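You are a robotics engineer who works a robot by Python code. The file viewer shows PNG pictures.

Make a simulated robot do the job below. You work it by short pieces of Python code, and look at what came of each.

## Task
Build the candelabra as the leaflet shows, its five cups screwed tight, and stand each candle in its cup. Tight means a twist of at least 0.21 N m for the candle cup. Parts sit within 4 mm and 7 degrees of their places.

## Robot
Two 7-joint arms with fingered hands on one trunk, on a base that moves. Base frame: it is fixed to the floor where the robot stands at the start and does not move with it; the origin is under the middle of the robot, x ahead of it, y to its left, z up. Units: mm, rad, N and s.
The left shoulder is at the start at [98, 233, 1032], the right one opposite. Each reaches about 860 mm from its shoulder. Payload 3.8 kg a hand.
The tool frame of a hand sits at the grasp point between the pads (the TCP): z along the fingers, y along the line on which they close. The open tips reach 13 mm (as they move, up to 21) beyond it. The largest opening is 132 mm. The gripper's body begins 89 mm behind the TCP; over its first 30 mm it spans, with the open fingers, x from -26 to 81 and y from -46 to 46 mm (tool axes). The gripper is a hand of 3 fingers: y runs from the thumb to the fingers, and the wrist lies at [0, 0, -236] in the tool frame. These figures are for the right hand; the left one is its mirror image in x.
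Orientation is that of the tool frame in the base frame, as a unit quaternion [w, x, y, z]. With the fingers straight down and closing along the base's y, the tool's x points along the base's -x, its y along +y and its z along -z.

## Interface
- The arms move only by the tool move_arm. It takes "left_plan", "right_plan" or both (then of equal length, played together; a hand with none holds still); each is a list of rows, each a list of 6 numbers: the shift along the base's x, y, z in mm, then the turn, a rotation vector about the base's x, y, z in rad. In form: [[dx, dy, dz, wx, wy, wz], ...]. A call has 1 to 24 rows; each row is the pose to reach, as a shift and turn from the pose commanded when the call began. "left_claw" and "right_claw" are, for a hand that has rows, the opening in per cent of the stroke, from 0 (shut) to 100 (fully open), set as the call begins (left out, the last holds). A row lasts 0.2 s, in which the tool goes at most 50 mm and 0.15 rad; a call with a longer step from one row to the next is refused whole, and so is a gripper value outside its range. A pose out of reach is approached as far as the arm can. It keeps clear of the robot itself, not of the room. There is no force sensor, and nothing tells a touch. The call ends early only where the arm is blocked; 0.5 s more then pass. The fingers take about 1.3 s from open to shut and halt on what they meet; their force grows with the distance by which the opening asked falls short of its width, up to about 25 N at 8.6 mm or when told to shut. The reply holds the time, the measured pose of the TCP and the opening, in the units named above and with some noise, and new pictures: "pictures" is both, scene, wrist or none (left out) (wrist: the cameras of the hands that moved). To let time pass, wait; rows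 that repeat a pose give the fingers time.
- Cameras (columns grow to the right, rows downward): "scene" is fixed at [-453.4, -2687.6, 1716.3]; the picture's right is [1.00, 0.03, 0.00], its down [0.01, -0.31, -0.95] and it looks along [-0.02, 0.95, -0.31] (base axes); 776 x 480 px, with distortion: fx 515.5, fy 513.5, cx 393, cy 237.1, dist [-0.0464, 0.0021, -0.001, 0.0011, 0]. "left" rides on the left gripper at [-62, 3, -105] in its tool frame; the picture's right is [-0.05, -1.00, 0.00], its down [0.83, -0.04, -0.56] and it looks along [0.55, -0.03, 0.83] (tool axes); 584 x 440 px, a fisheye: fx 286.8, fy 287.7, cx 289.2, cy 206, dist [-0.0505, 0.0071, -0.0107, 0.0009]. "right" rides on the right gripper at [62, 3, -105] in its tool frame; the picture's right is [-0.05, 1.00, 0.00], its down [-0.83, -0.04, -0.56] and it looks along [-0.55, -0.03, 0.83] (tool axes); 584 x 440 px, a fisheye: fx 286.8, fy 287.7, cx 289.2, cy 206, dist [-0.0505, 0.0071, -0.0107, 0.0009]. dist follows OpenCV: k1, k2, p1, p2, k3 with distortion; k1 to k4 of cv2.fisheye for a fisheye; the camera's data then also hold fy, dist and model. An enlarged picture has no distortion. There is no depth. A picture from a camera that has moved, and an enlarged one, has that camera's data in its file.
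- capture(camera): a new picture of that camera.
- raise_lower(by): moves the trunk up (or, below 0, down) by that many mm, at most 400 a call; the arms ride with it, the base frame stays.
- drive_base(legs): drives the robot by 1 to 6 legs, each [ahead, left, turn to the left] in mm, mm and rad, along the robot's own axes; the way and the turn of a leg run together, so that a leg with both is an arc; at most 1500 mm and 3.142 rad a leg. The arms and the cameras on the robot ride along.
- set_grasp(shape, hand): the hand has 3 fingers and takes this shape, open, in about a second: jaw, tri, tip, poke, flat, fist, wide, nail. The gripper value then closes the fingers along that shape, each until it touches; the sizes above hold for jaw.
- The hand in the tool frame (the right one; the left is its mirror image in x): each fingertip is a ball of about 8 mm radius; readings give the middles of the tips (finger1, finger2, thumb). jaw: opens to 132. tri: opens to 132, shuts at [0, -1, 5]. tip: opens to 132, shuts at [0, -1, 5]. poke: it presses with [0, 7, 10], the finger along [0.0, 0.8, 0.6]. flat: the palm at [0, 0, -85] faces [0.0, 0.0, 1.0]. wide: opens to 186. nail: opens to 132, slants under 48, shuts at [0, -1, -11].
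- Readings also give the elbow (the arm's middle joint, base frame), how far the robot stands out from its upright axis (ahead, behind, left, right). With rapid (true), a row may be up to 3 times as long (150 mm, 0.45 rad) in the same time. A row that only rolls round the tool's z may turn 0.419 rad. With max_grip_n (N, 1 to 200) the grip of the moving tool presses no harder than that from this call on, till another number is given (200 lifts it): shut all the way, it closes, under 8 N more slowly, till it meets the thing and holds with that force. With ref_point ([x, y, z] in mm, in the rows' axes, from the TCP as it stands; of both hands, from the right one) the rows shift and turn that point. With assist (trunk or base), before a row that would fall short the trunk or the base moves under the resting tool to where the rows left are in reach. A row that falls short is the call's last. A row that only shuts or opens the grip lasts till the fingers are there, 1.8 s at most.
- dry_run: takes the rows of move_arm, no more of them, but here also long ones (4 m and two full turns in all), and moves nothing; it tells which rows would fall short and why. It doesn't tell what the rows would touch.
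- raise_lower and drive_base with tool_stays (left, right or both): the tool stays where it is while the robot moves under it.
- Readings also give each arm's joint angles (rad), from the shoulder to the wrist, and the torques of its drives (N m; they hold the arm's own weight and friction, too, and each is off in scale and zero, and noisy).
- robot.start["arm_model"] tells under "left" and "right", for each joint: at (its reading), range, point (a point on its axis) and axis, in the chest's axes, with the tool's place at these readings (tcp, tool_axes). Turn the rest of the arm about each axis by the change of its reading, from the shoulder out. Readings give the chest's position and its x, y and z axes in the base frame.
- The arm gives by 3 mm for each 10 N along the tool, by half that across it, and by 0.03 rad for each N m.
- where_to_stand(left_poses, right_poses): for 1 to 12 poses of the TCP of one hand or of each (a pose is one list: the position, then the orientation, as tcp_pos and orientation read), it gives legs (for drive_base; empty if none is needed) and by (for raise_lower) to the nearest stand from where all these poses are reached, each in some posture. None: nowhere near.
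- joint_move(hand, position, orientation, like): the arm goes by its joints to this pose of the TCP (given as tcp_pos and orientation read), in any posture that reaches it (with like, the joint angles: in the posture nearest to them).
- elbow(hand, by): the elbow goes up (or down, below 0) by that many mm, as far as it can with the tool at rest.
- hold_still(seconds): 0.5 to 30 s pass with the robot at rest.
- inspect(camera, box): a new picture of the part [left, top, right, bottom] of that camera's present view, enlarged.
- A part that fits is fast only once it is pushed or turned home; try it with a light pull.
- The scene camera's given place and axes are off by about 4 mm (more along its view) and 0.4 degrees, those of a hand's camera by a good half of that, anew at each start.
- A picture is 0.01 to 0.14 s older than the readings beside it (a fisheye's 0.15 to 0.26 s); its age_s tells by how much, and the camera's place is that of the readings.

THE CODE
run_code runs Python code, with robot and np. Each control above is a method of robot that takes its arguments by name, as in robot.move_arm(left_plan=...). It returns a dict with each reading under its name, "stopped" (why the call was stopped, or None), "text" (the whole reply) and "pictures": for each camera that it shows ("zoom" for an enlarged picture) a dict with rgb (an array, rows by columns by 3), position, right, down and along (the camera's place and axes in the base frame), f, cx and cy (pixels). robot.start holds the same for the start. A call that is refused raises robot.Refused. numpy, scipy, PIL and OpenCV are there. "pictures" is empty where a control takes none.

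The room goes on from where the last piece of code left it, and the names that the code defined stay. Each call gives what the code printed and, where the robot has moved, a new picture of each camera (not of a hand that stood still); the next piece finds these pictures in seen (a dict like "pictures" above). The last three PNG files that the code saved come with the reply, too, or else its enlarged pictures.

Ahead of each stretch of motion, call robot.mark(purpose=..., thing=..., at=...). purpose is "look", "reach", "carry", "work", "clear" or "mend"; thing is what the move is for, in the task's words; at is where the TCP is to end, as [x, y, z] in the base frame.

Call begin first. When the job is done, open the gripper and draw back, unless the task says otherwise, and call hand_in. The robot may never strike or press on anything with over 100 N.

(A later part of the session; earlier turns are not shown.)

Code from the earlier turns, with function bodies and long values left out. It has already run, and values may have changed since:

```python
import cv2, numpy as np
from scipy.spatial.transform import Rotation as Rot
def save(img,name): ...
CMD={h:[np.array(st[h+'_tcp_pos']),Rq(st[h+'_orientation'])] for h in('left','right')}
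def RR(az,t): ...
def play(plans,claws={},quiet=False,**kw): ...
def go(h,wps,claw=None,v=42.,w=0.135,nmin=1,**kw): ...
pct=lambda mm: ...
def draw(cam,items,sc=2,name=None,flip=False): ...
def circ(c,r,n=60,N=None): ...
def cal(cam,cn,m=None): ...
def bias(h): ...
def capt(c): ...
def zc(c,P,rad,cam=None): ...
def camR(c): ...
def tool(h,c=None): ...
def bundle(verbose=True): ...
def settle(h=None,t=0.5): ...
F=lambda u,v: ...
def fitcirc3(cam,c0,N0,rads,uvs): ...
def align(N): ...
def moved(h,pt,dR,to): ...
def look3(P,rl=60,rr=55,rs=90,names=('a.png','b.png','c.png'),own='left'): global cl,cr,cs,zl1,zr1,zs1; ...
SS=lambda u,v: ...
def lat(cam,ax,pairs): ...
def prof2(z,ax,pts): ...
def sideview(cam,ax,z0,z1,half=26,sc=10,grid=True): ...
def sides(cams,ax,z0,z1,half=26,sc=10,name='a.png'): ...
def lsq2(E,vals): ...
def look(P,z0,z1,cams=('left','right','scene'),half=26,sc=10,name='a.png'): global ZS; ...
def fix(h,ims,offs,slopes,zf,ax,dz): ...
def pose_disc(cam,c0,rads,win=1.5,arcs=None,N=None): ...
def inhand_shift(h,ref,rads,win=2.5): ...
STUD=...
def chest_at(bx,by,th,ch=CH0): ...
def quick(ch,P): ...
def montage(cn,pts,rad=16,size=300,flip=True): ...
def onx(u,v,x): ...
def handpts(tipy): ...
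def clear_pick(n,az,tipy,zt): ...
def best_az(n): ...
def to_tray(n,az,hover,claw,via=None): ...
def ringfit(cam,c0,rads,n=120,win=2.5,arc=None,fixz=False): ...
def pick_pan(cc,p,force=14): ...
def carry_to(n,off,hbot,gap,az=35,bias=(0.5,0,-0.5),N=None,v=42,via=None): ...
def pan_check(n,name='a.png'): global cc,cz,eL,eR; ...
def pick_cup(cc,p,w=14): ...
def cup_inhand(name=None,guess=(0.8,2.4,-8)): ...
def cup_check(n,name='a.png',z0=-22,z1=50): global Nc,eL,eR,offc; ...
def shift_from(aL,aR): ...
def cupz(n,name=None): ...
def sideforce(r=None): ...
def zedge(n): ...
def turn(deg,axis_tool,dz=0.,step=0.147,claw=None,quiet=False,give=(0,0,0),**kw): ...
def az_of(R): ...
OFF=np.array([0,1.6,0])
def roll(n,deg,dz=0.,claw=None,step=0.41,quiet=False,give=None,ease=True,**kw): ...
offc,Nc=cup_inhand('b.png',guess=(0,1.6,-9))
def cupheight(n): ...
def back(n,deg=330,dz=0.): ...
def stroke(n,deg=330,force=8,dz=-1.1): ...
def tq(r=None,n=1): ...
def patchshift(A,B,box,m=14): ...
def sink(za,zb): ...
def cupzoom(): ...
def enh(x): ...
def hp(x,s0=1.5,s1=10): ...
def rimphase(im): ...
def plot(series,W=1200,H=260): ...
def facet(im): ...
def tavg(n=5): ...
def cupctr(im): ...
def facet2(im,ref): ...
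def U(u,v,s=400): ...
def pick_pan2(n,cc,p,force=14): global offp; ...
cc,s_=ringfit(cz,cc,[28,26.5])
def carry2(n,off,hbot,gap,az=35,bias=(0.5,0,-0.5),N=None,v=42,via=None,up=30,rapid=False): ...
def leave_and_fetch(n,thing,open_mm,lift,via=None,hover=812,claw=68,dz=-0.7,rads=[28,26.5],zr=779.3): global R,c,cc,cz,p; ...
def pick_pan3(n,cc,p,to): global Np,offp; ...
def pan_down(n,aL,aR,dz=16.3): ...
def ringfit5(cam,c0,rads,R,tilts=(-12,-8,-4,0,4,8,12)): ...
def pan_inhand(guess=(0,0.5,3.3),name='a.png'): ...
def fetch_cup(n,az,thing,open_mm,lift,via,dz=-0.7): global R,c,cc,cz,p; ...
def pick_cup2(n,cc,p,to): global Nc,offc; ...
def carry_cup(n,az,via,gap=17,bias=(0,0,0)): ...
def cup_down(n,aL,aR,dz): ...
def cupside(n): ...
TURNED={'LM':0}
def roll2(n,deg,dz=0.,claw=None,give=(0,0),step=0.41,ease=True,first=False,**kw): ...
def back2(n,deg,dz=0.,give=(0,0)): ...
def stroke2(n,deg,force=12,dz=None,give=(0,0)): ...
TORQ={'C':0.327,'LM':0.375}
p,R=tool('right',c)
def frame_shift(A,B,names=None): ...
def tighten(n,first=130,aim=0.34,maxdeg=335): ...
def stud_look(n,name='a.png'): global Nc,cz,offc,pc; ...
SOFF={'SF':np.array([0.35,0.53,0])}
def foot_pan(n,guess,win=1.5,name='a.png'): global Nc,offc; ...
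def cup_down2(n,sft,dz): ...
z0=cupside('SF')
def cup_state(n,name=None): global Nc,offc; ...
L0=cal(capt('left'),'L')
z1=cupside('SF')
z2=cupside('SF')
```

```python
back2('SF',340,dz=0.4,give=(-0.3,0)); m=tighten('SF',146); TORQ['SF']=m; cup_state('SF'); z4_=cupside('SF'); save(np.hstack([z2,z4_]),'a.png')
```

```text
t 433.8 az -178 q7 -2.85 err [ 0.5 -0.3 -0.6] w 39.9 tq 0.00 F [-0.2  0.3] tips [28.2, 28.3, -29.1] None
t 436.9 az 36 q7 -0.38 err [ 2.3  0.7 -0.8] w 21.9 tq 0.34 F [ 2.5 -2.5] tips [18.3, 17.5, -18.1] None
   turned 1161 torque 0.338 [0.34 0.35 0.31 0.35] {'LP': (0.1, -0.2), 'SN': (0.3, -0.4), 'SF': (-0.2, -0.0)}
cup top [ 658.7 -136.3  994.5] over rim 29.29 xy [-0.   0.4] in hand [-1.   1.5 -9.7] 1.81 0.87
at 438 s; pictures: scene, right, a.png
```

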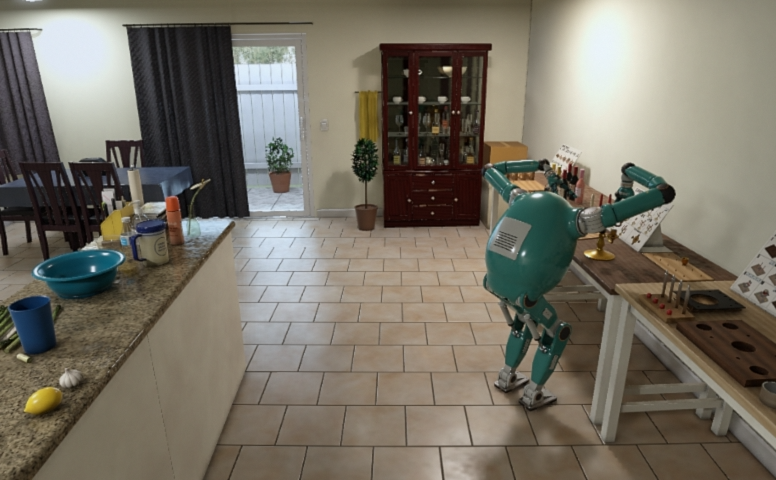

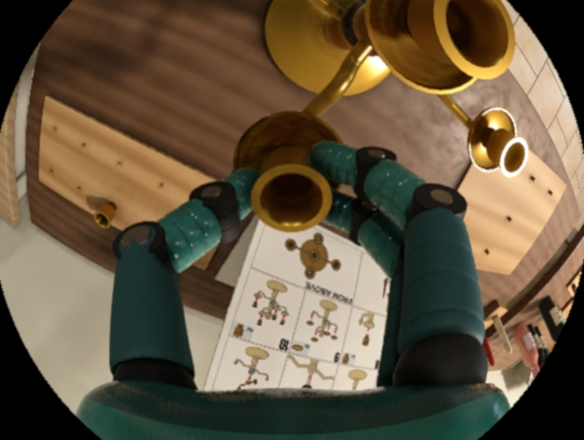

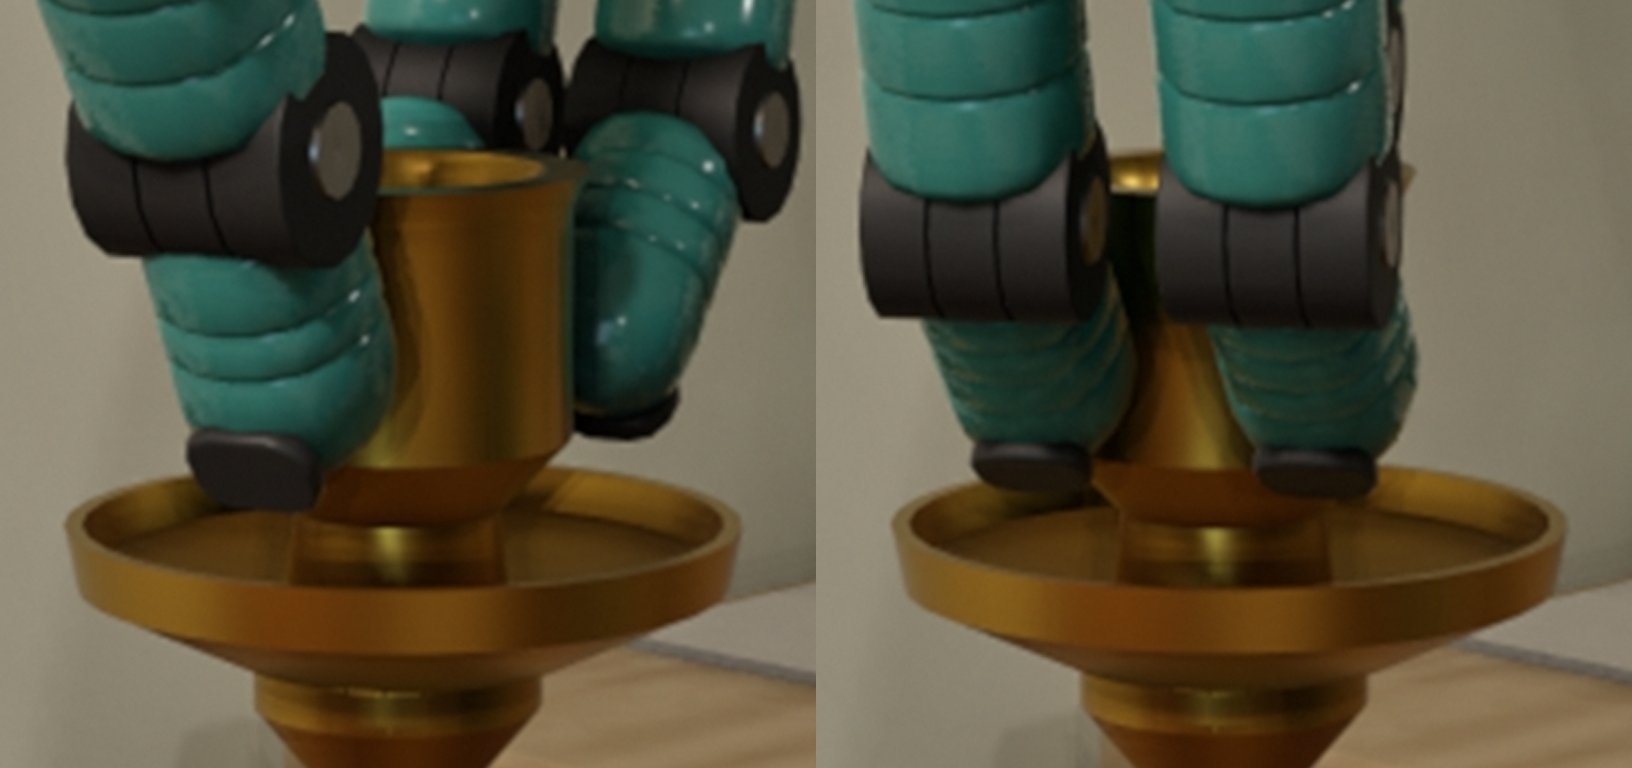

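```python
fetch_cup('cup3',110,'candle cup',44,36,[(740,-185,1022),(870,-260,945)],dz=0)
```

```text
right t 442.7 stopped None tcp [ 942.9 -285.6  835.5] err [ 0.7  0.3 -0.5] rot err deg [0.07 0.09 0.11] w 48.9
   tips [[12.0, 31.8, 5.4], [-11.3, 32.0, 5.3], [0.0, -33.3, 4.5]] q [1.932, 1.377, -1.342, 1.182, 1.721, -1.562, -2.648] tau [13.96, 6.16, 6.2, -1.0, -0.05, 0.14, 0.1]
right true [ 943.36 -286.61  835.96] err [ 1.13 -0.67 -0.04] rot [ 0.06 -0.01 -0.06] w 48.9 [[12.0, 31.8, 5.4], [-11.3, 32.0, 5.3], [0.0, -33.3, 4.5]] tau [14.78, 6.69, 6.14, -0.8, 0.0, 0.05, 0.08]
[ 940.037 -285.661  805.337] 1.5912987715918034
at 443 s; pictures: scene, right, a.png
```

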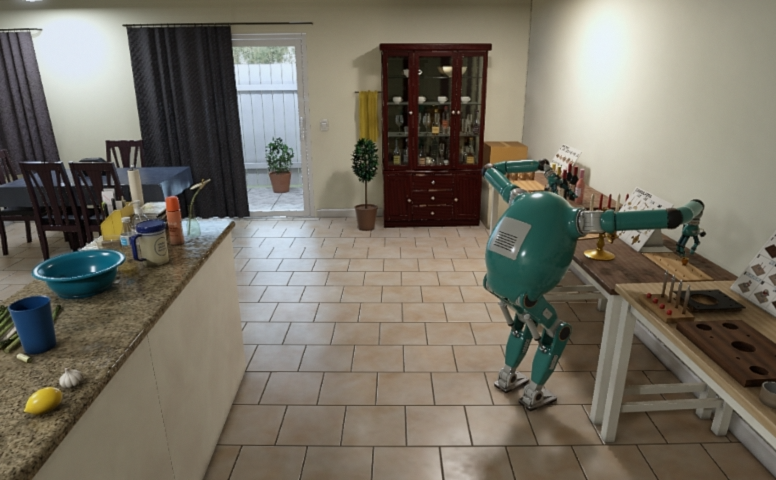

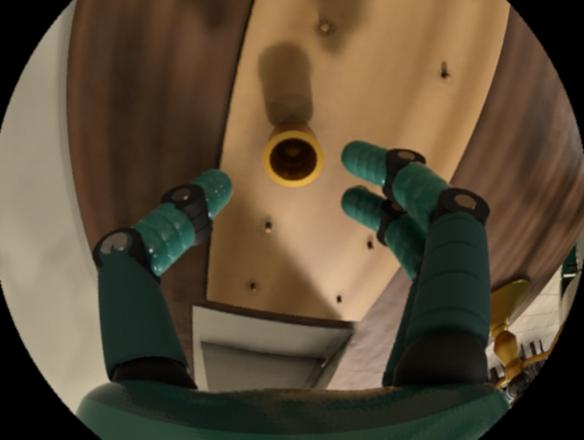

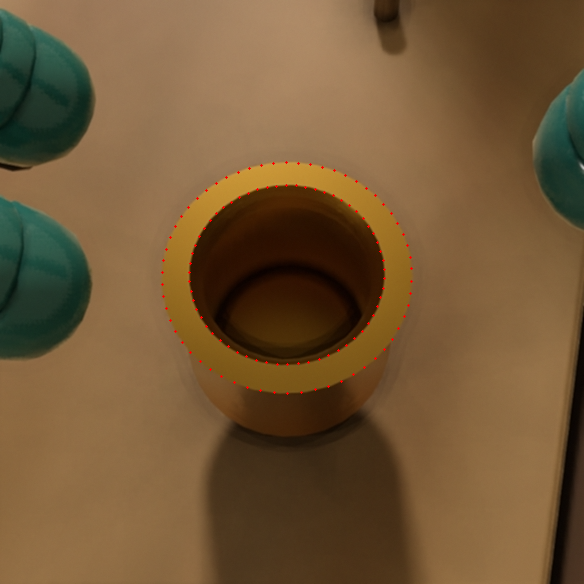

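```python
ok=pick_cup2('cup3',cc,p,'SN')
if ok and Nc[2]<-0.998:
    r=carry_cup('SN',214,[(780,-275,985),(620,-255,1042),(530,-215,1054)],gap=38)
    settle('right'); d_,z2=stud_look('SN','b.png')
    zl=cal(zc('left',STUD['SN'],40),'L'); a,eL,_=sideview(zl,STUD['SN'],948,978,34,12); save(a,'a.png')
```

```text
right t 446.0 stopped None tcp [ 942.3 -282.   797.4] err [ 1.1  1.8 -0.2] rot err deg [ 0.    0.   -0.05] w 48.9
   tips [[12.0, 31.8, 5.4], [-11.3, 32.0, 5.3], [0.0, -33.3, 4.5]] q [1.888, 1.361, -1.381, 1.194, 1.726, -1.477, -2.639] tau [12.7, 6.68, 5.72, -0.9, 0.06, 0.04, 0.04]
right t 447.2 stopped None tcp [ 942.8 -282.5  797.8] err [1.6 1.3 0.2] rot err deg [ 0.07  0.09 -0.05] w 25.1
   tips [[12.6, 20.6, 5.4], [-11.9, 18.1, 4.2], [-0.6, -17.5, 2.5]] q [1.885, 1.361, -1.382, 1.192, 1.728, -1.475, -2.639] tau [14.6, 6.63, 6.37, -0.91, -0.01, 0.06, 0.09]
right t 448.3 stopped None tcp [ 942.6 -283.   818.6] err [ 1.4  0.8 -1. ] rot err deg [0.07 0.09 0.11] w 24.1
   tips [[12.6, 20.6, 5.4], [-12.3, 17.5, 3.6], [-0.6, -17.5, 2.5]] q [1.916, 1.368, -1.367, 1.185, 1.726, -1.522, -2.642] tau [14.62, 7.08, 6.47, -0.72, 0.01, -0.01, 0.09]
cup top in hand [ 1.78  2.81 -7.53] axis in hand [ 0.021  0.025 -0.999] e 0.060 world [ 940.77 -286.78  826.43] [-0.015 -0.028  0.999]
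every row is in reach
right fingertips at the last pose, as now bent (base frame): [[499.0, -139.0, 1029.0], [477.0, -150.0, 1030.0], [467.0, -115.0, 1031.0]]
right t 452.4 stopped None tcp [ 477.3 -128.  1035.1] err [0.4 2.2 0.6] rot err deg [-0.25  0.04  0.19] w 23.4
   tips [[11.7, 20.9, 5.2], [-12.9, 16.1, 4.0], [0.3, -17.0, 3.4]] q [2.51, 0.913, -1.047, 2.056, 2.231, -1.766, -2.876] tau [12.37, 3.19, 5.6, -3.21, 0.02, 0.16, 0.11]
right true [ 477.37 -129.07 1033.91] err [ 0.46  1.09 -0.55] rot [-0.09  0.17  0.05] w 23.4 [[11.7, 20.9, 5.2], [-12.9, 16.1, 4.0], [0.3, -17.0, 3.4]] tau [12.34, 3.39, 5.33, -3.18, 0.02, 0.05, 0.06]
cup top in hand [ 2.03  2.49 -8.16] axis in hand [ 0.005  0.019 -1.   ] e 0.154 world [ 480.47 -129.99 1042.05] [ 0.018 -0.011  1.   ]
pan [ 476.28 -131.95  963.41] 0.98 foot-pan [ 3.52  2.36 41.26]
12.1 px/mm right [-0.52  0.86 -0.  ] stud top if centred at px [875.602 271.414]
at 453 s; pictures: scene, right, b.png, a.png
```

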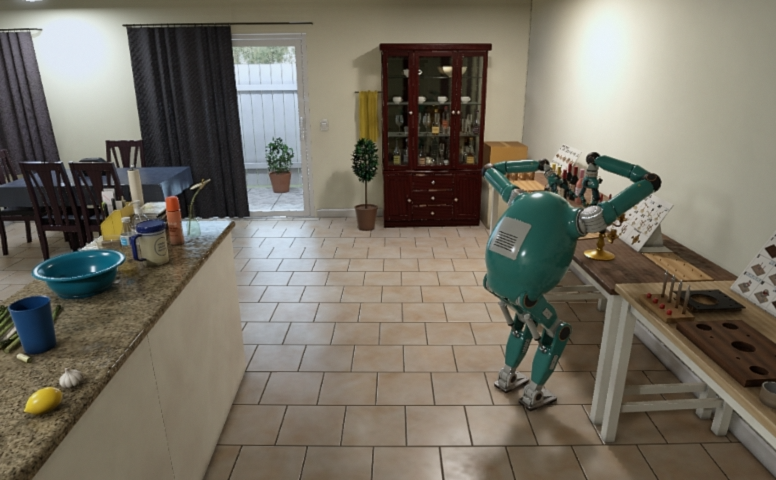

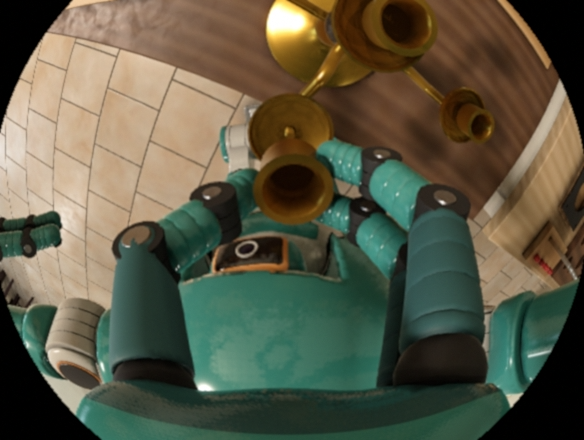

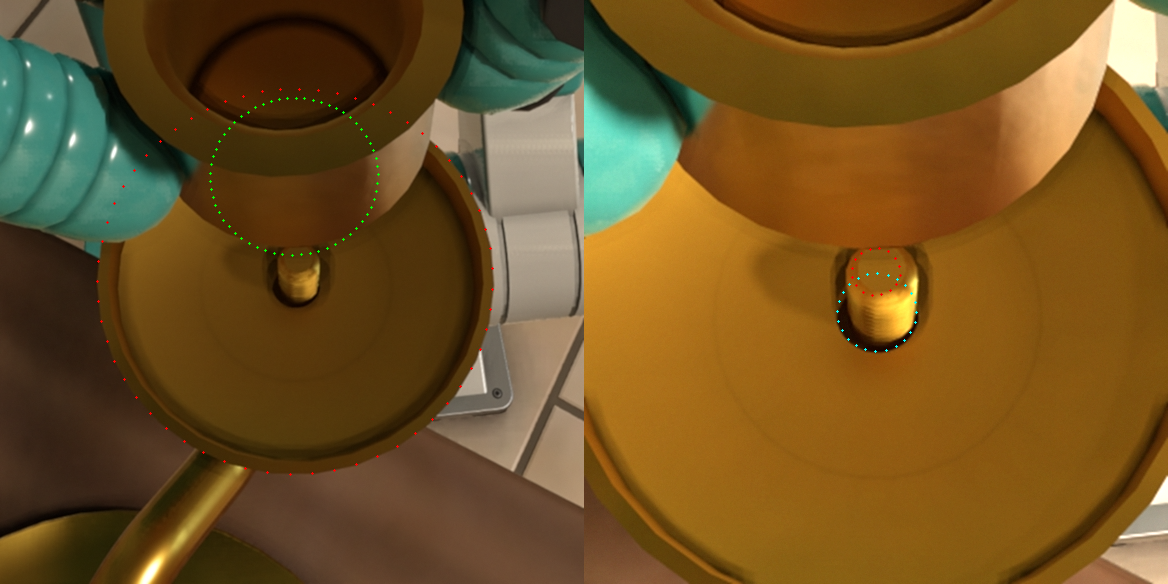

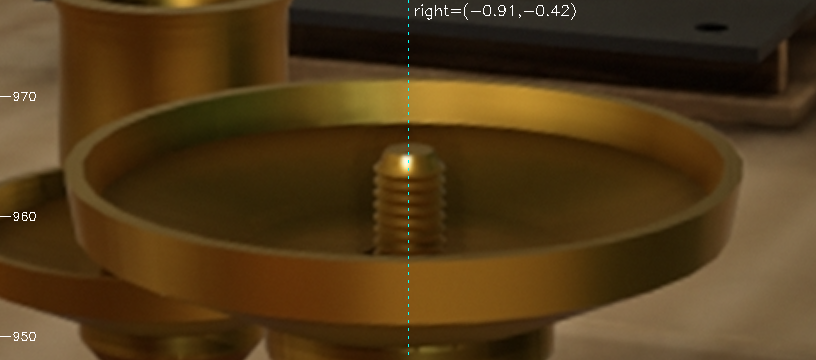

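```python
SOFF['SN']=np.array([-0.65,0.25,0])
p0,Rg=CMD['right']
r=go('right',[(p0+[-3.4,-1.4,-36.8],Rg)],v=12)
settle('right'); d_=foot_pan('SN',pc,name='b.png')
S=STUD['SN']; zl=cal(zc('left',S+[0,0,14],42),'L'); a,eL,_=sideview(zl,S,S[2]-22,S[2]+50,32,12); save(a,'a.png')
```

```text
right t 454.2 stopped None tcp [ 474.7 -132.   996.3] err [ 1.2 -0.4 -1.4] rot err deg [-0.14  0.08  0.19] w 22.8
   tips [[11.7, 20.9, 5.2], [-12.9, 16.1, 4.0], [0.0, -17.4, 3.2]] q [2.457, 0.916, -1.08, 2.154, 2.173, -1.689, -2.836] tau [11.91, 3.47, 5.43, -2.84, 0.02, 0.17, 0.1]
right true [ 475.39 -132.1   998.4 ] err [ 1.88 -0.54  0.75] rot [-0.04  0.2   0.19] w 22.8 [[11.7, 20.9, 5.2], [-12.9, 16.1, 4.0], [0.0, -17.4, 3.2]] tau [12.35, 3.48, 5.41, -3.07, 0.02, 0.05, 0.06]
cup [ 2.05  1.73 -7.84] [ 0.012 -0.002 -1.   ] e 0.06 pan [ 478.04 -131.54  965.22] 0.98 foot-pan [-0.43 -1.16  3.62]
at 455 s; pictures: scene, right, b.png, a.png
```

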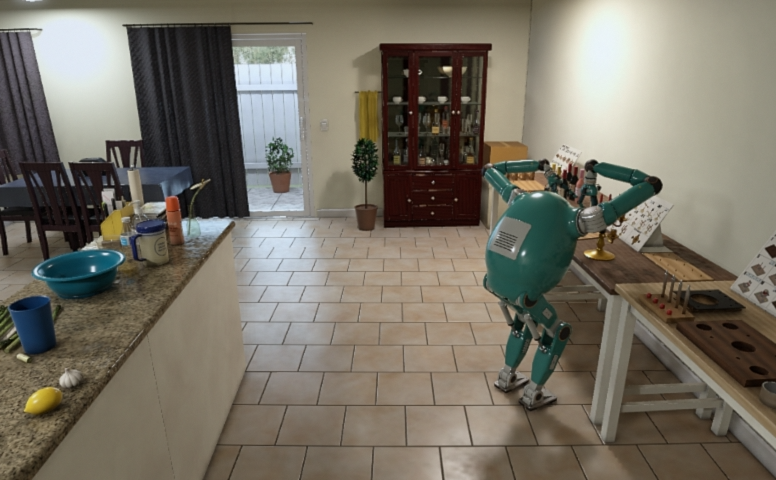

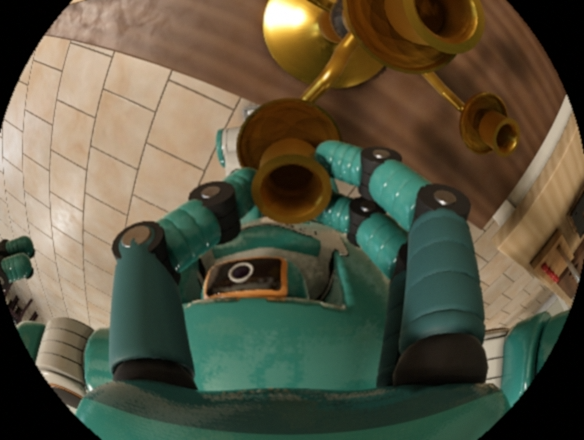

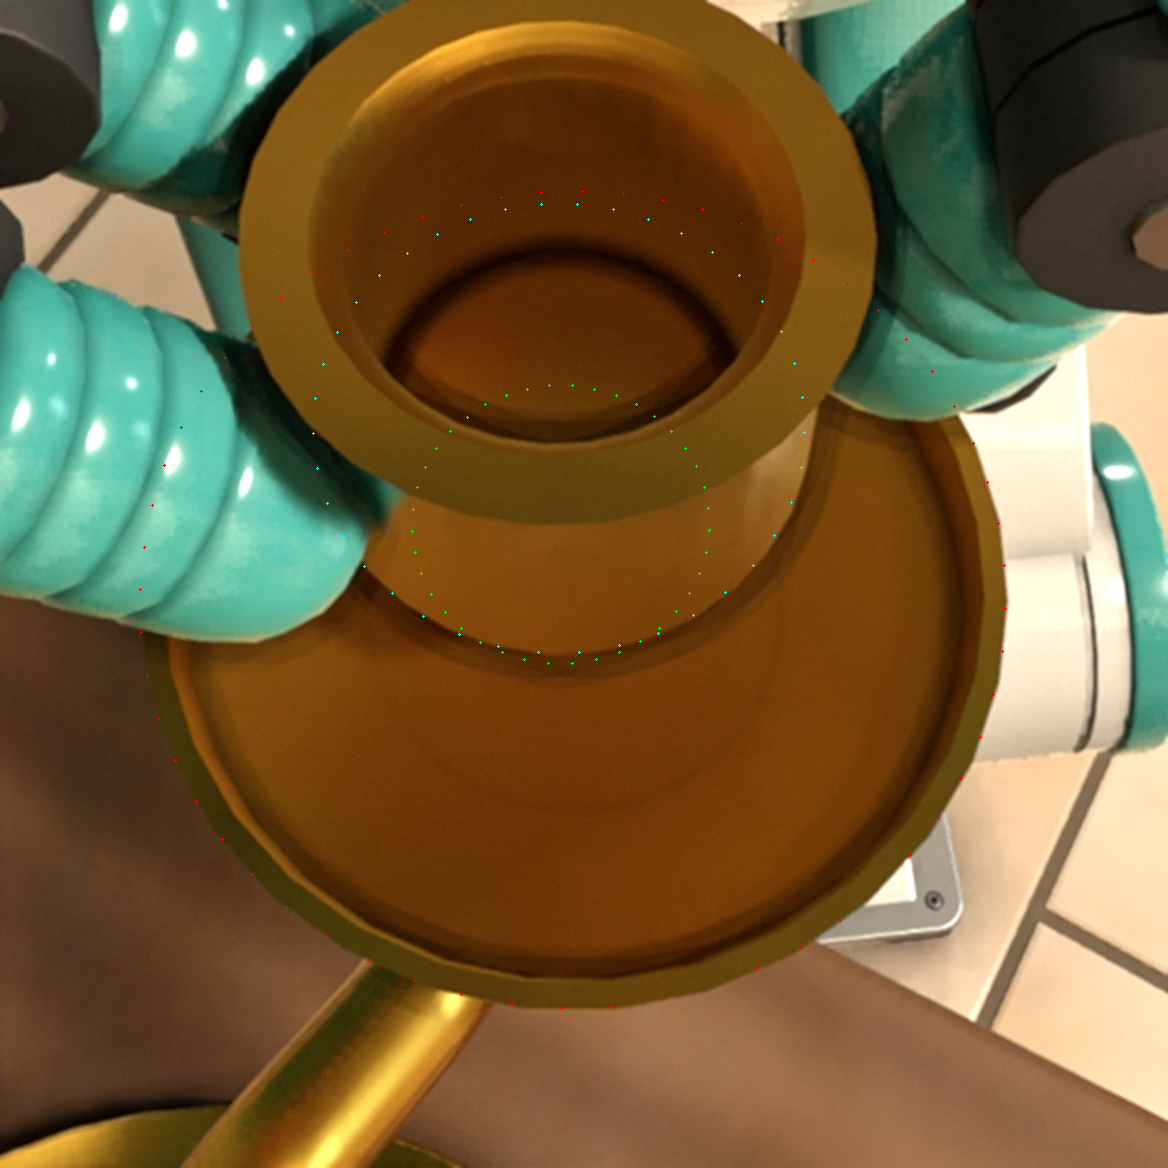

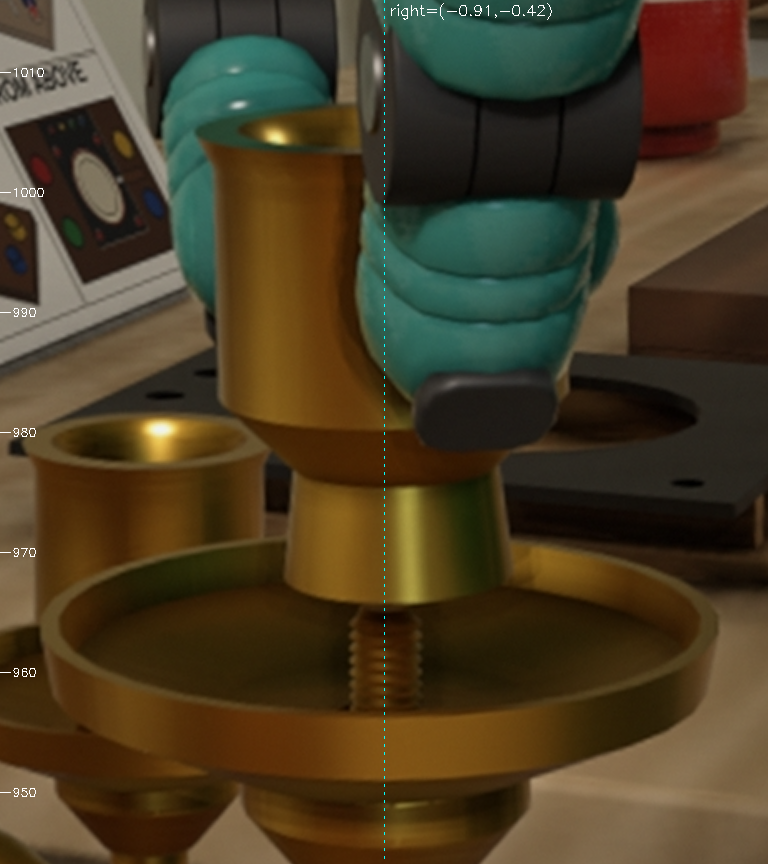

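```python
p0,Rg=CMD['right']; sft=np.array([0.45,1.65,0]); z_before=p0[2]
r=play({'right':[(p0+sft+[0,0,-z],Rg) for z in (0.2,1.2,3,5.2)]})
settle('right'); d_=foot_pan('SN',pc+[1,0,1],name=None); print(sideforce())
zl=cal(zc('left',S+[0,0,14],42),'L'); a,eL,_=sideview(zl,S,S[2]-22,S[2]+50,32,12); save(a,'a.png')
```

```text
right t 455.8 stopped None tcp [ 474.8 -131.   992.1] err [ 0.8 -1.1 -0.4] rot err deg [-0.14  0.08  0.19] w 22.8
   tips [[11.7, 20.9, 5.2], [-12.9, 16.1, 4.0], [0.0, -17.4, 3.2]] q [2.447, 0.911, -1.086, 2.159, 2.161, -1.684, -2.834] tau [12.39, 2.69, 5.51, -2.77, -0.07, 0.12, 0.08]
right true [ 473.59 -130.02  993.13] err [-0.38 -0.11  0.67] rot [-0.05  0.11  0.08] w 22.8 [[11.7, 20.9, 5.2], [-12.9, 16.1, 4.0], [0.0, -17.4, 3.2]] tau [12.67, 3.23, 5.45, -3.28, 0.02, 0.03, 0.09]
cup [ 2.05  1.73 -7.84] [ 0.012 -0.002 -1.   ] e 0.06 pan [ 476.02 -131.08  964.85] 0.97 foot-pan [-0.15  0.45 -1.29]
(array([-0.363,  0.13 ,  0.   ]), np.float64(0.01999999999999999))
at 456 s; pictures: scene, right, a.png
```

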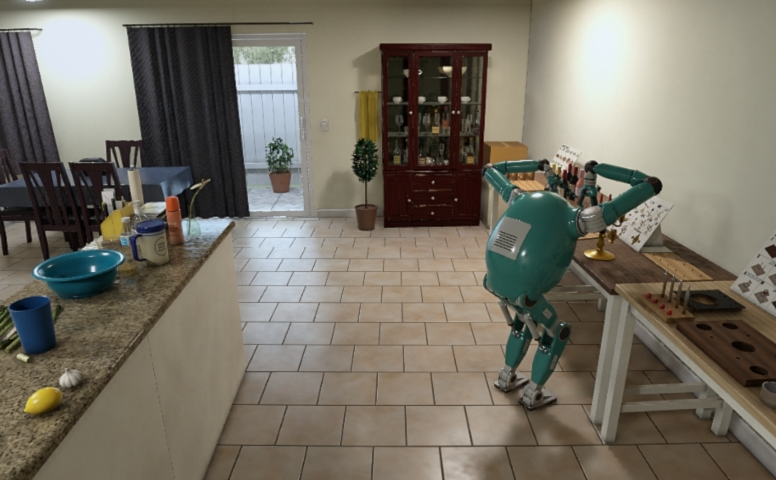

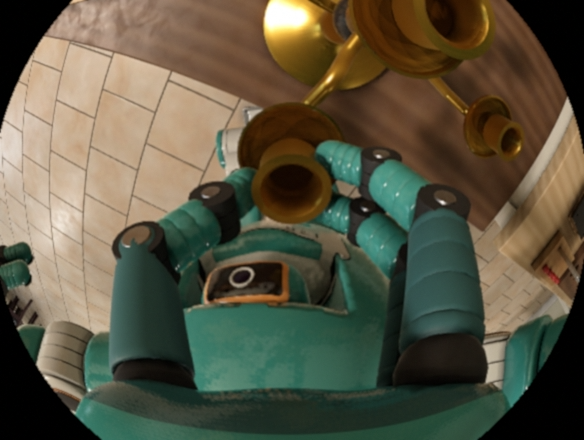

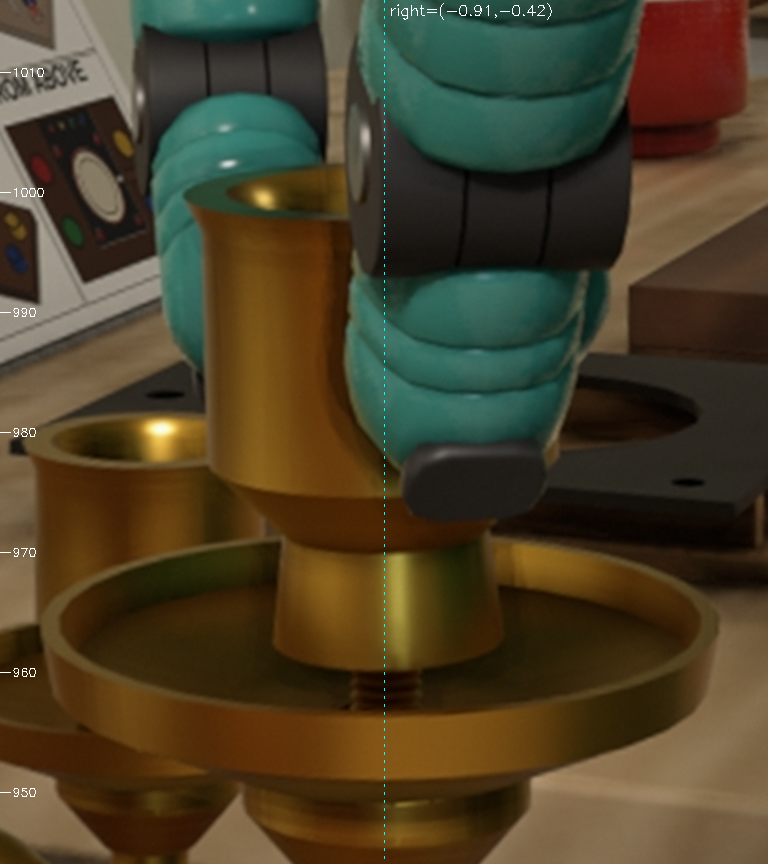

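```python
robot.mark(purpose='work',thing='candle cup',at=[float(x) for x in CMD['right'][0]+[0,0,-5]])
p0,Rg=CMD['right']
r=play({'right':[(p0+[0,0,-2.5],Rg),(p0+[0,0,-4.6],Rg)]},{'right':0},max_grip_n=12)
settle(); cup_state('SN'); L0=cal(capt('left'),'L'); z0=cupside('SN'); TURNED['SN']=0
OFF0=OFF.copy(); OFF=np.array([offc[0]+1.0,offc[1]-0.2,0]); print(OFF)
r=roll2('SN',338,dz=-1.3,give=(0.6,0)); TURNED['SN']+=338
settle(); cup_state('SN'); z1=cupside('SN'); save(np.hstack([z0,z1]),'a.png'); print(frame_shift(L0,cal(capt('left'),'L')))
```

```text
right t 457.2 stopped None tcp [ 474.  -129.9  989.7] err [0.  0.  1.8] rot err deg [-0.14  0.08  0.19] w 23.7
   tips [[11.7, 20.6, 4.5], [-12.3, 17.0, 4.1], [0.2, -19.3, 4.6]] q [2.44, 0.911, -1.087, 2.168, 2.152, -1.679, -2.829] tau [11.56, 2.8, 4.88, -2.68, -0.25, 0.05, 0.1]
cup top [ 476.4 -131.9  996.8] over rim 32.51 xy [-0.4  0.3] in hand [ 1.6  1.7 -8. ] 1.39 0.94
[2.576 1.533 0.   ]
t 461.0 az -124 q7 2.91 err [-0.3 -0.2  0.6] w 23.3 tq 0.04 F [-2.3 -1. ] tips [20.1, 15.8, -19.3] None
cup top [ 477.  -131.9  995.4] over rim 31.51 xy [-0.5  0.3] in hand [ 1.6  1.5 -8. ] 1.32 0.91
{'LP': (0.2, 0.2), 'SN': (0.8, -0.4), 'SF': (-0.6, 0.2)}
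at 461 s; pictures: scene, right, a.png
```

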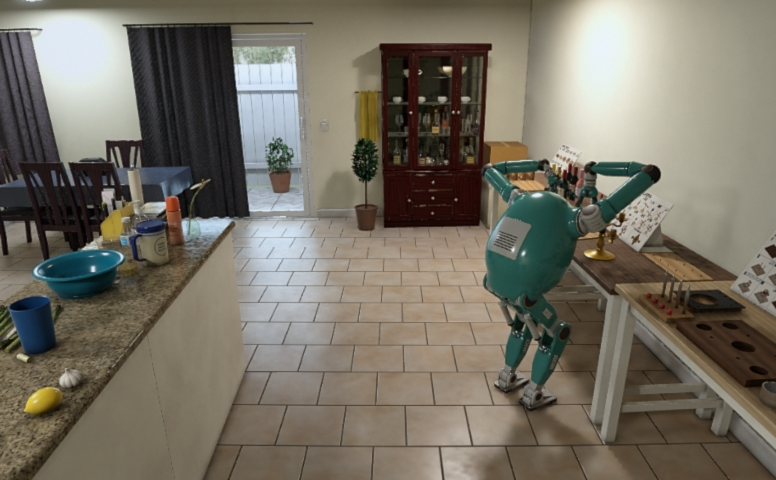

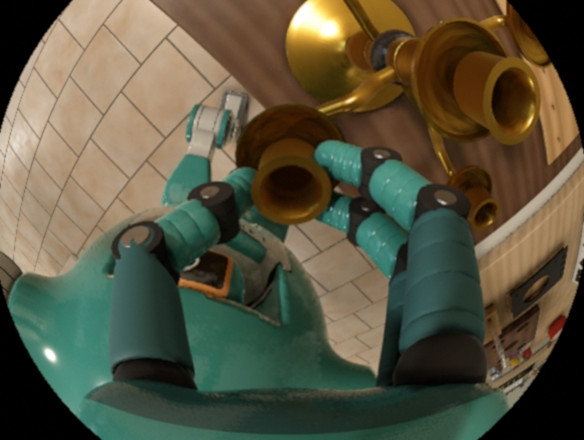

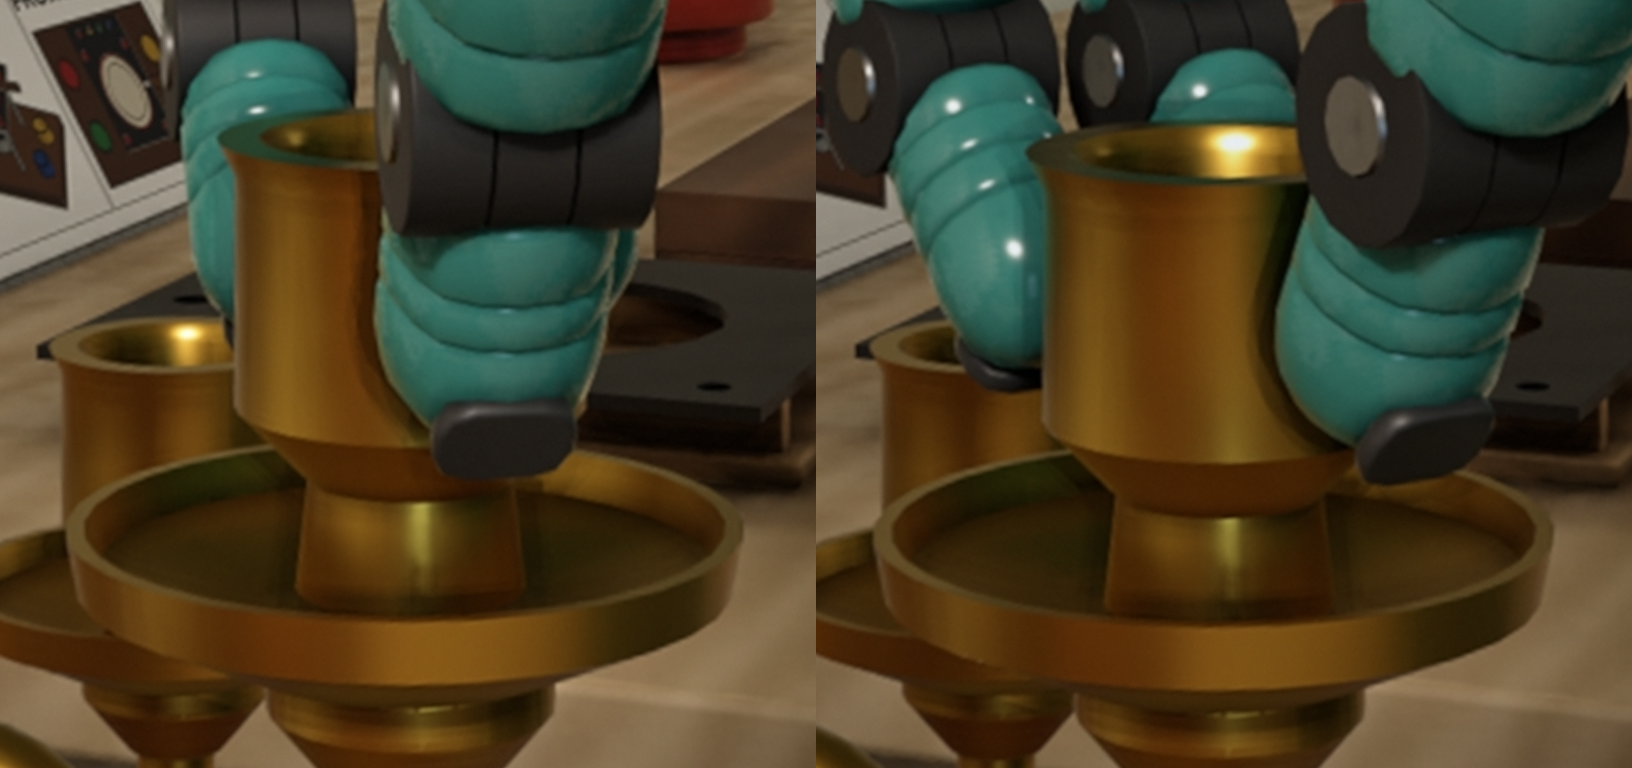

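```python
gv=(CMD['right'][1]@(OFF-OFF0))[:2]; OFF=OFF0.copy(); print(gv)
back2('SN',338,dz=0.3,give=gv+[0,-0.4]); offc=np.array([-1,1.5,-9]); stroke2('SN',338); settle(); cup_state('SN'); print(frame_shift(L0,cal(capt('left'),'L')))
if abs(sideforce()[0]).max()<6:
    back2('SN',338,dz=0.3); stroke2('SN',338); settle(); cup_state('SN'); print(frame_shift(L0,cal(capt('left'),'L')),TURNED)
z2=cupside('SN'); save(np.hstack([z1,z2]),'a.png')
```

```text
[1.385 2.173]
t 465.9 az -146 q7 -2.73 err [ 1.2  1.  -0.4] w 41.7 tq -0.04 F [-0.7 -0.2] tips [27.1, 27.8, -28.3] None
t 470.7 az -124 q7 2.90 err [ 0.8  1.3 -0.9] w 20.6 tq 0.08 F [-1.9  0.9] tips [17.5, 18.1, -18.7] None
cup top [ 476.7 -130.8  995.2] over rim 30.69 xy [-0.4  0.3] in hand [-1.5  1.4 -9.6] 1.32 0.86
{'LP': (-0.0, 0.3), 'SN': (0.3, -0.0), 'SF': (-0.6, 0.2)}
t 475.7 az -146 q7 -2.74 err [-1.   0.  -0.4] w 39.7 tq 0.06 F [-0.3 -0.2] tips [27.9, 28.3, -30.2] None
t 480.6 az -124 q7 2.89 err [ 1.   0.9 -0.5] w 21.5 tq -0.02 F [-3.9 -0.3] tips [18.6, 19.2, -18.8] None
cup top [ 476.2 -129.7  994.4] over rim 29.75 xy [-0.4  0.3] in hand [-1.8  1.6 -9.9] 1.34 0.88
{'LP': (0.2, 0.3), 'SN': (0.8, -0.0), 'SF': (-0.5, 0.1)} {'LM': 1168, 'LP': 1165, 'SF': 1161, 'SN': 1014}
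at 481 s; pictures: scene, right, a.png
```

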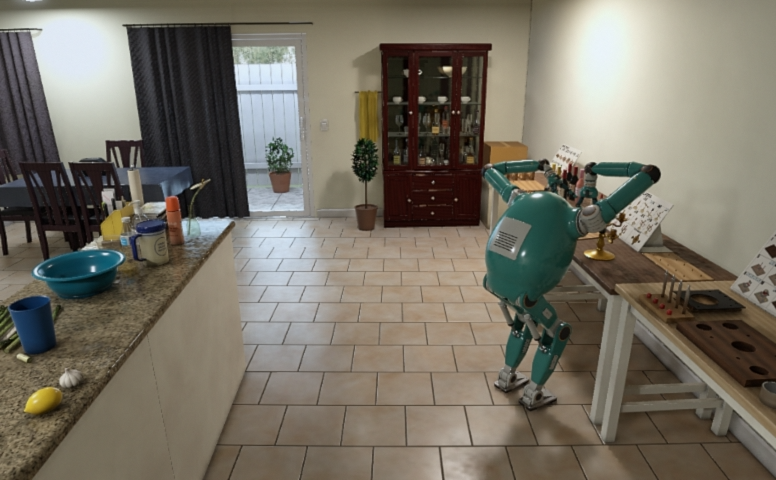

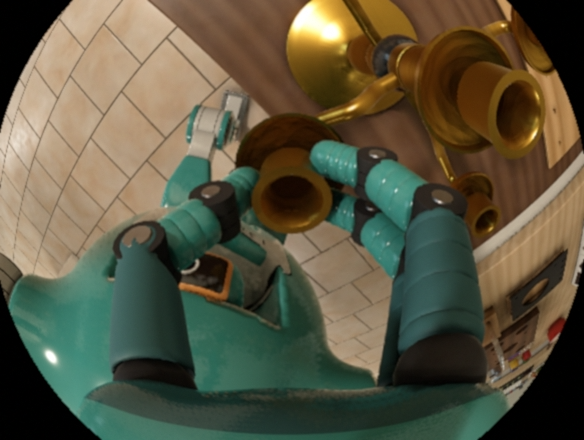

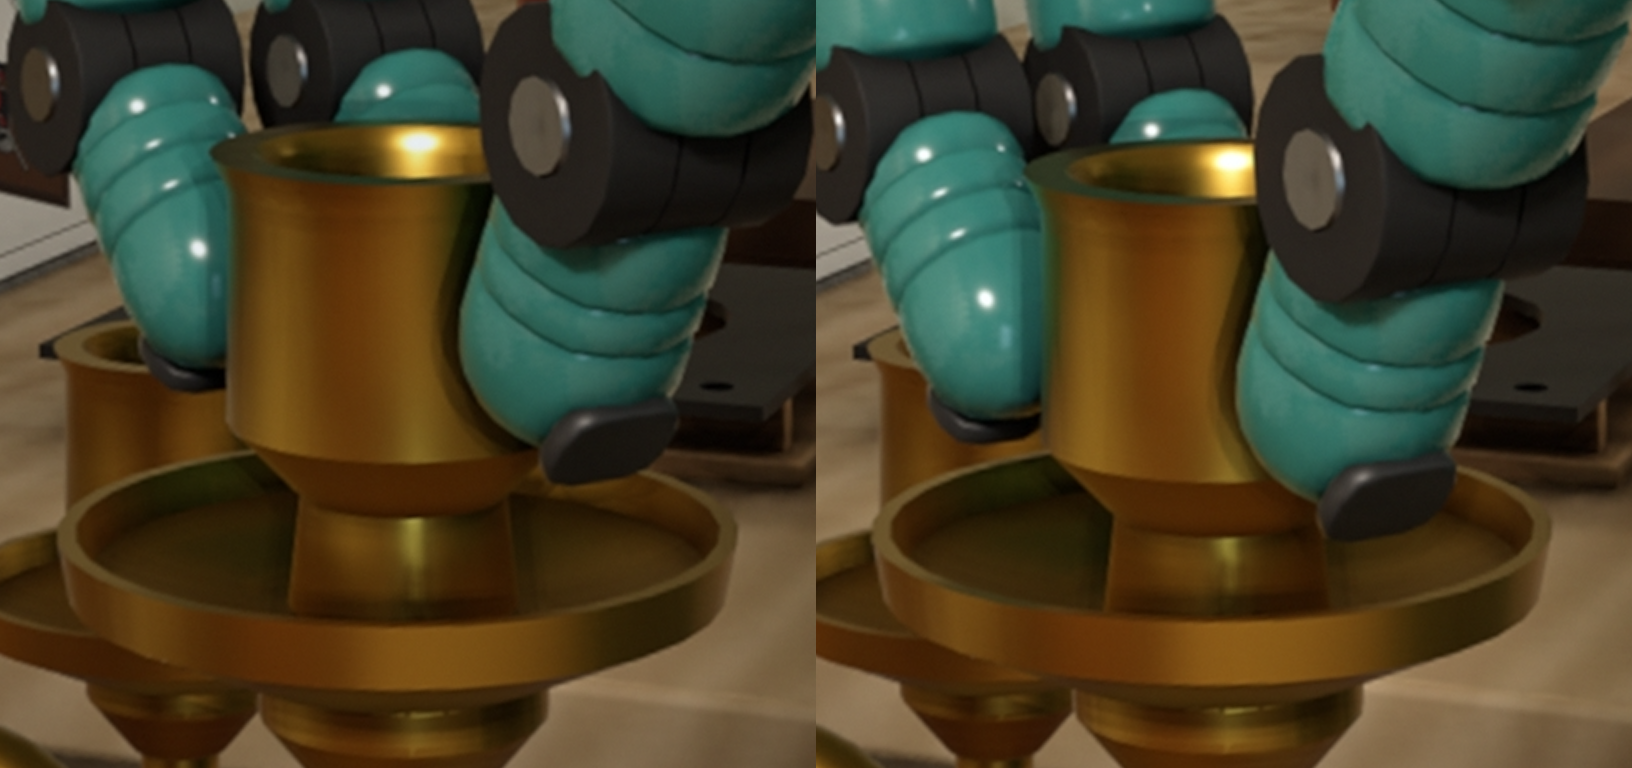

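```python
back2('SN',310,dz=0.8,give=(-0.5,-0.6)); m=tighten('SN',148); TORQ['SN']=m; ct,pc=cup_state('SN')
def cups_by(camname,k,guess,names,win=4,name='a.png'):
    c=capt(camname); out={};T_=[]
    for n in names:
        try:
            z=cal(zc(camname,guess[n],30,c),k); q,s=ringfit(z,guess[n],[16.0,12.45],win=win,fixz=True); out[n]=q; print(n,q.round(1),'%.2f'%s)
            T_.append(cv2.resize(draw(z,[(circ(q,16),(255,0,0)),(circ(q,12.45),(255,0,0))],sc=1,flip=True),(340,340)))
        except Exception as e: print(n,e)
    if T_: save(np.hstack(T_),name)
    return out
CUP={'C':np.array([568.2,-133.8,1020.]),'LM':np.array([572.3,-264,944.]),'LP':np.array([564.2,-3.8,944.3]),'SF':np.array([658.3,-136.5,994.]),'SN':np.array([477.5,-130.5,994.])}
oR=cups_by('right','R',CUP,['C','LM','LP','SF','SN'])
```

```text
t 485.4 az -174 q7 -2.29 err [ 1.3  1.6 -1.4] w 40.9 tq 0.09 F [-0.4  0.4] tips [27.9, 28.2, -29.0] None
t 488.6 az 38 q7 0.12 err [ 1.7  0.7 -1.1] w 23.3 tq 0.45 F [0.  2.7] tips [18.7, 17.8, -19.5] None
   turned 1162 torque 0.403 [0.45 0.37 0.38 0.41] {'LP': (-0.1, 0.5), 'SN': (0.1, 0.0), 'SF': (-0.8, 0.1)}
cup top [ 479.7 -130.1  993.8] over rim 29.27 xy [-0.7 -0.1] in hand [-1.2  1.6 -8.8] 1.75 0.85
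C [ 569. -134. 1020.] 0.87
LM [ 573.4 -263.8  944. ] 1.21
LP [565.8  -4.4 944.3] 1.57
SF [ 662.5 -131.8  994. ] 0.28
SN [ 479.6 -130.2  994. ] 1.70
at 490 s; pictures: scene, right, a.png
```

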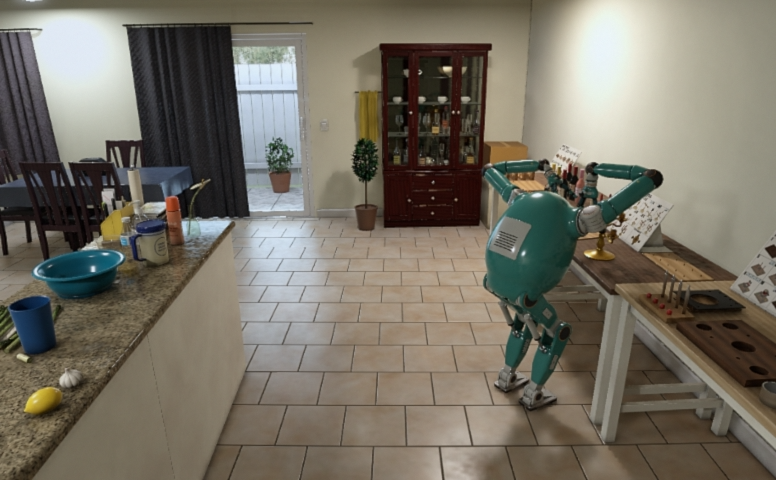

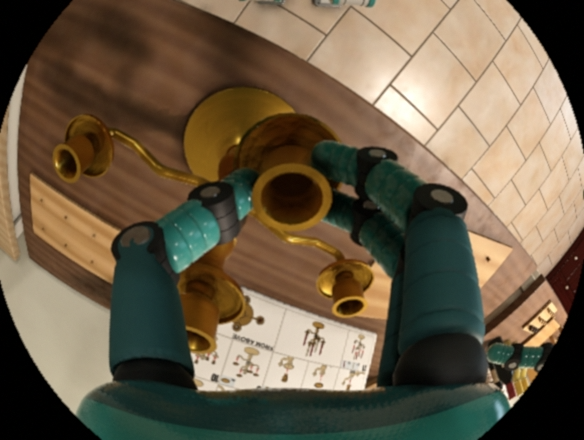

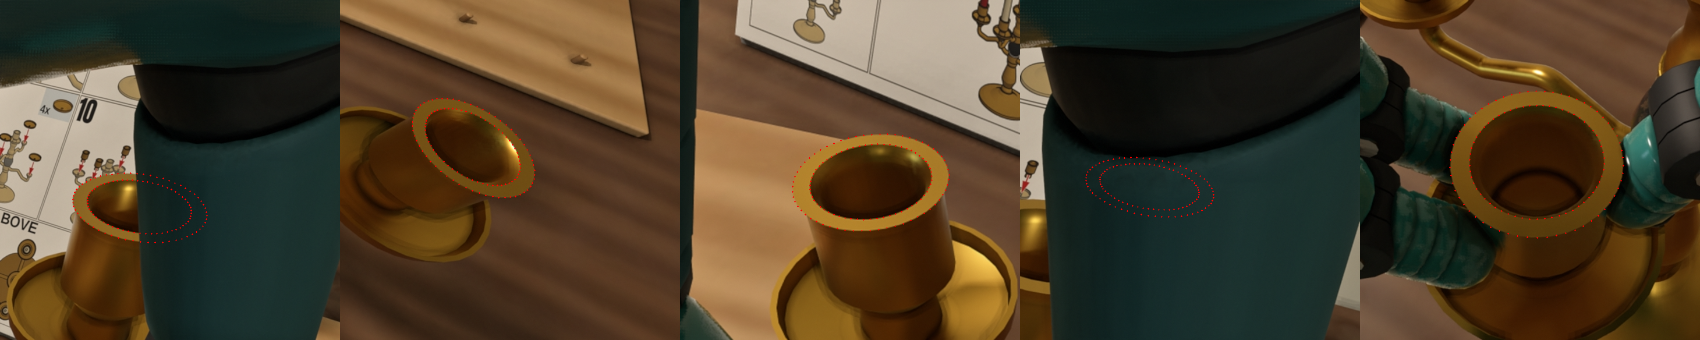

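```python
TORQ['SN']=m
L0=cal(capt('left'),'L')
robot.mark(purpose='work',thing='short arm, set square to the long arm',at=[479,-138,985])
p0,Rg=CMD['right']; C_=np.array([568.2,-133.8,0]); pl=[]
for a,x in((0.8,1.2),(2.2,1.3),(3.6,1.3),(4.6,1.3)):
    dR=Rot.from_euler('z',a,degrees=True).as_matrix(); pl.append((C_+dR@(p0-C_),Rot.from_euler('z',a+x,degrees=True).as_matrix()@Rg))
r=play({'right':pl}); settle(); print(sideforce()); print(frame_shift(L0,cal(capt('left'),'L')))
g=dict(oR); g['SN']=oR['SN']+[0,-6,0]
o2=cups_by('right','R',g,['C','LM','LP','SN'])
print('long',np.degrees(np.arctan2(*(o2['LP']-o2['LM'])[1::-1])),'short',np.degrees(np.arctan2(*((o2['LP']+o2['LM'])/2-o2['SN'])[1::-1])))
```

```text
right t 491.1 stopped None tcp [ 479.  -134.8  983.8] err [ 0.8  4.4 -2.1] rot err deg [ 0.38  0.28 -0.47] w 22.9
   tips [[11.7, 18.4, 5.0], [-12.1, 17.8, 4.7], [-0.8, -17.7, 2.2]] q [2.611, 1.004, -1.304, 2.199, 2.21, -1.522, 0.04] tau [10.91, 3.41, 4.84, -1.67, 1.12, -1.2, 0.12]
(array([-1.038,  6.679,  0.   ]), np.float64(0.12))
{'LP': (-2.2, -0.6), 'SN': (-2.1, 0.6), 'SF': (0.8, -0.2)}
C [ 565.4 -134.3 1020. ] 0.76
LM [ 573.1 -262.7  944. ] 1.10
LP [563.6  -7.1 944.3] 0.66
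SN [ 477.2 -133.7  994. ] 1.48
long 92.12854347526157 short -0.776953988054066
at 492 s; pictures: scene, right, a.png
```

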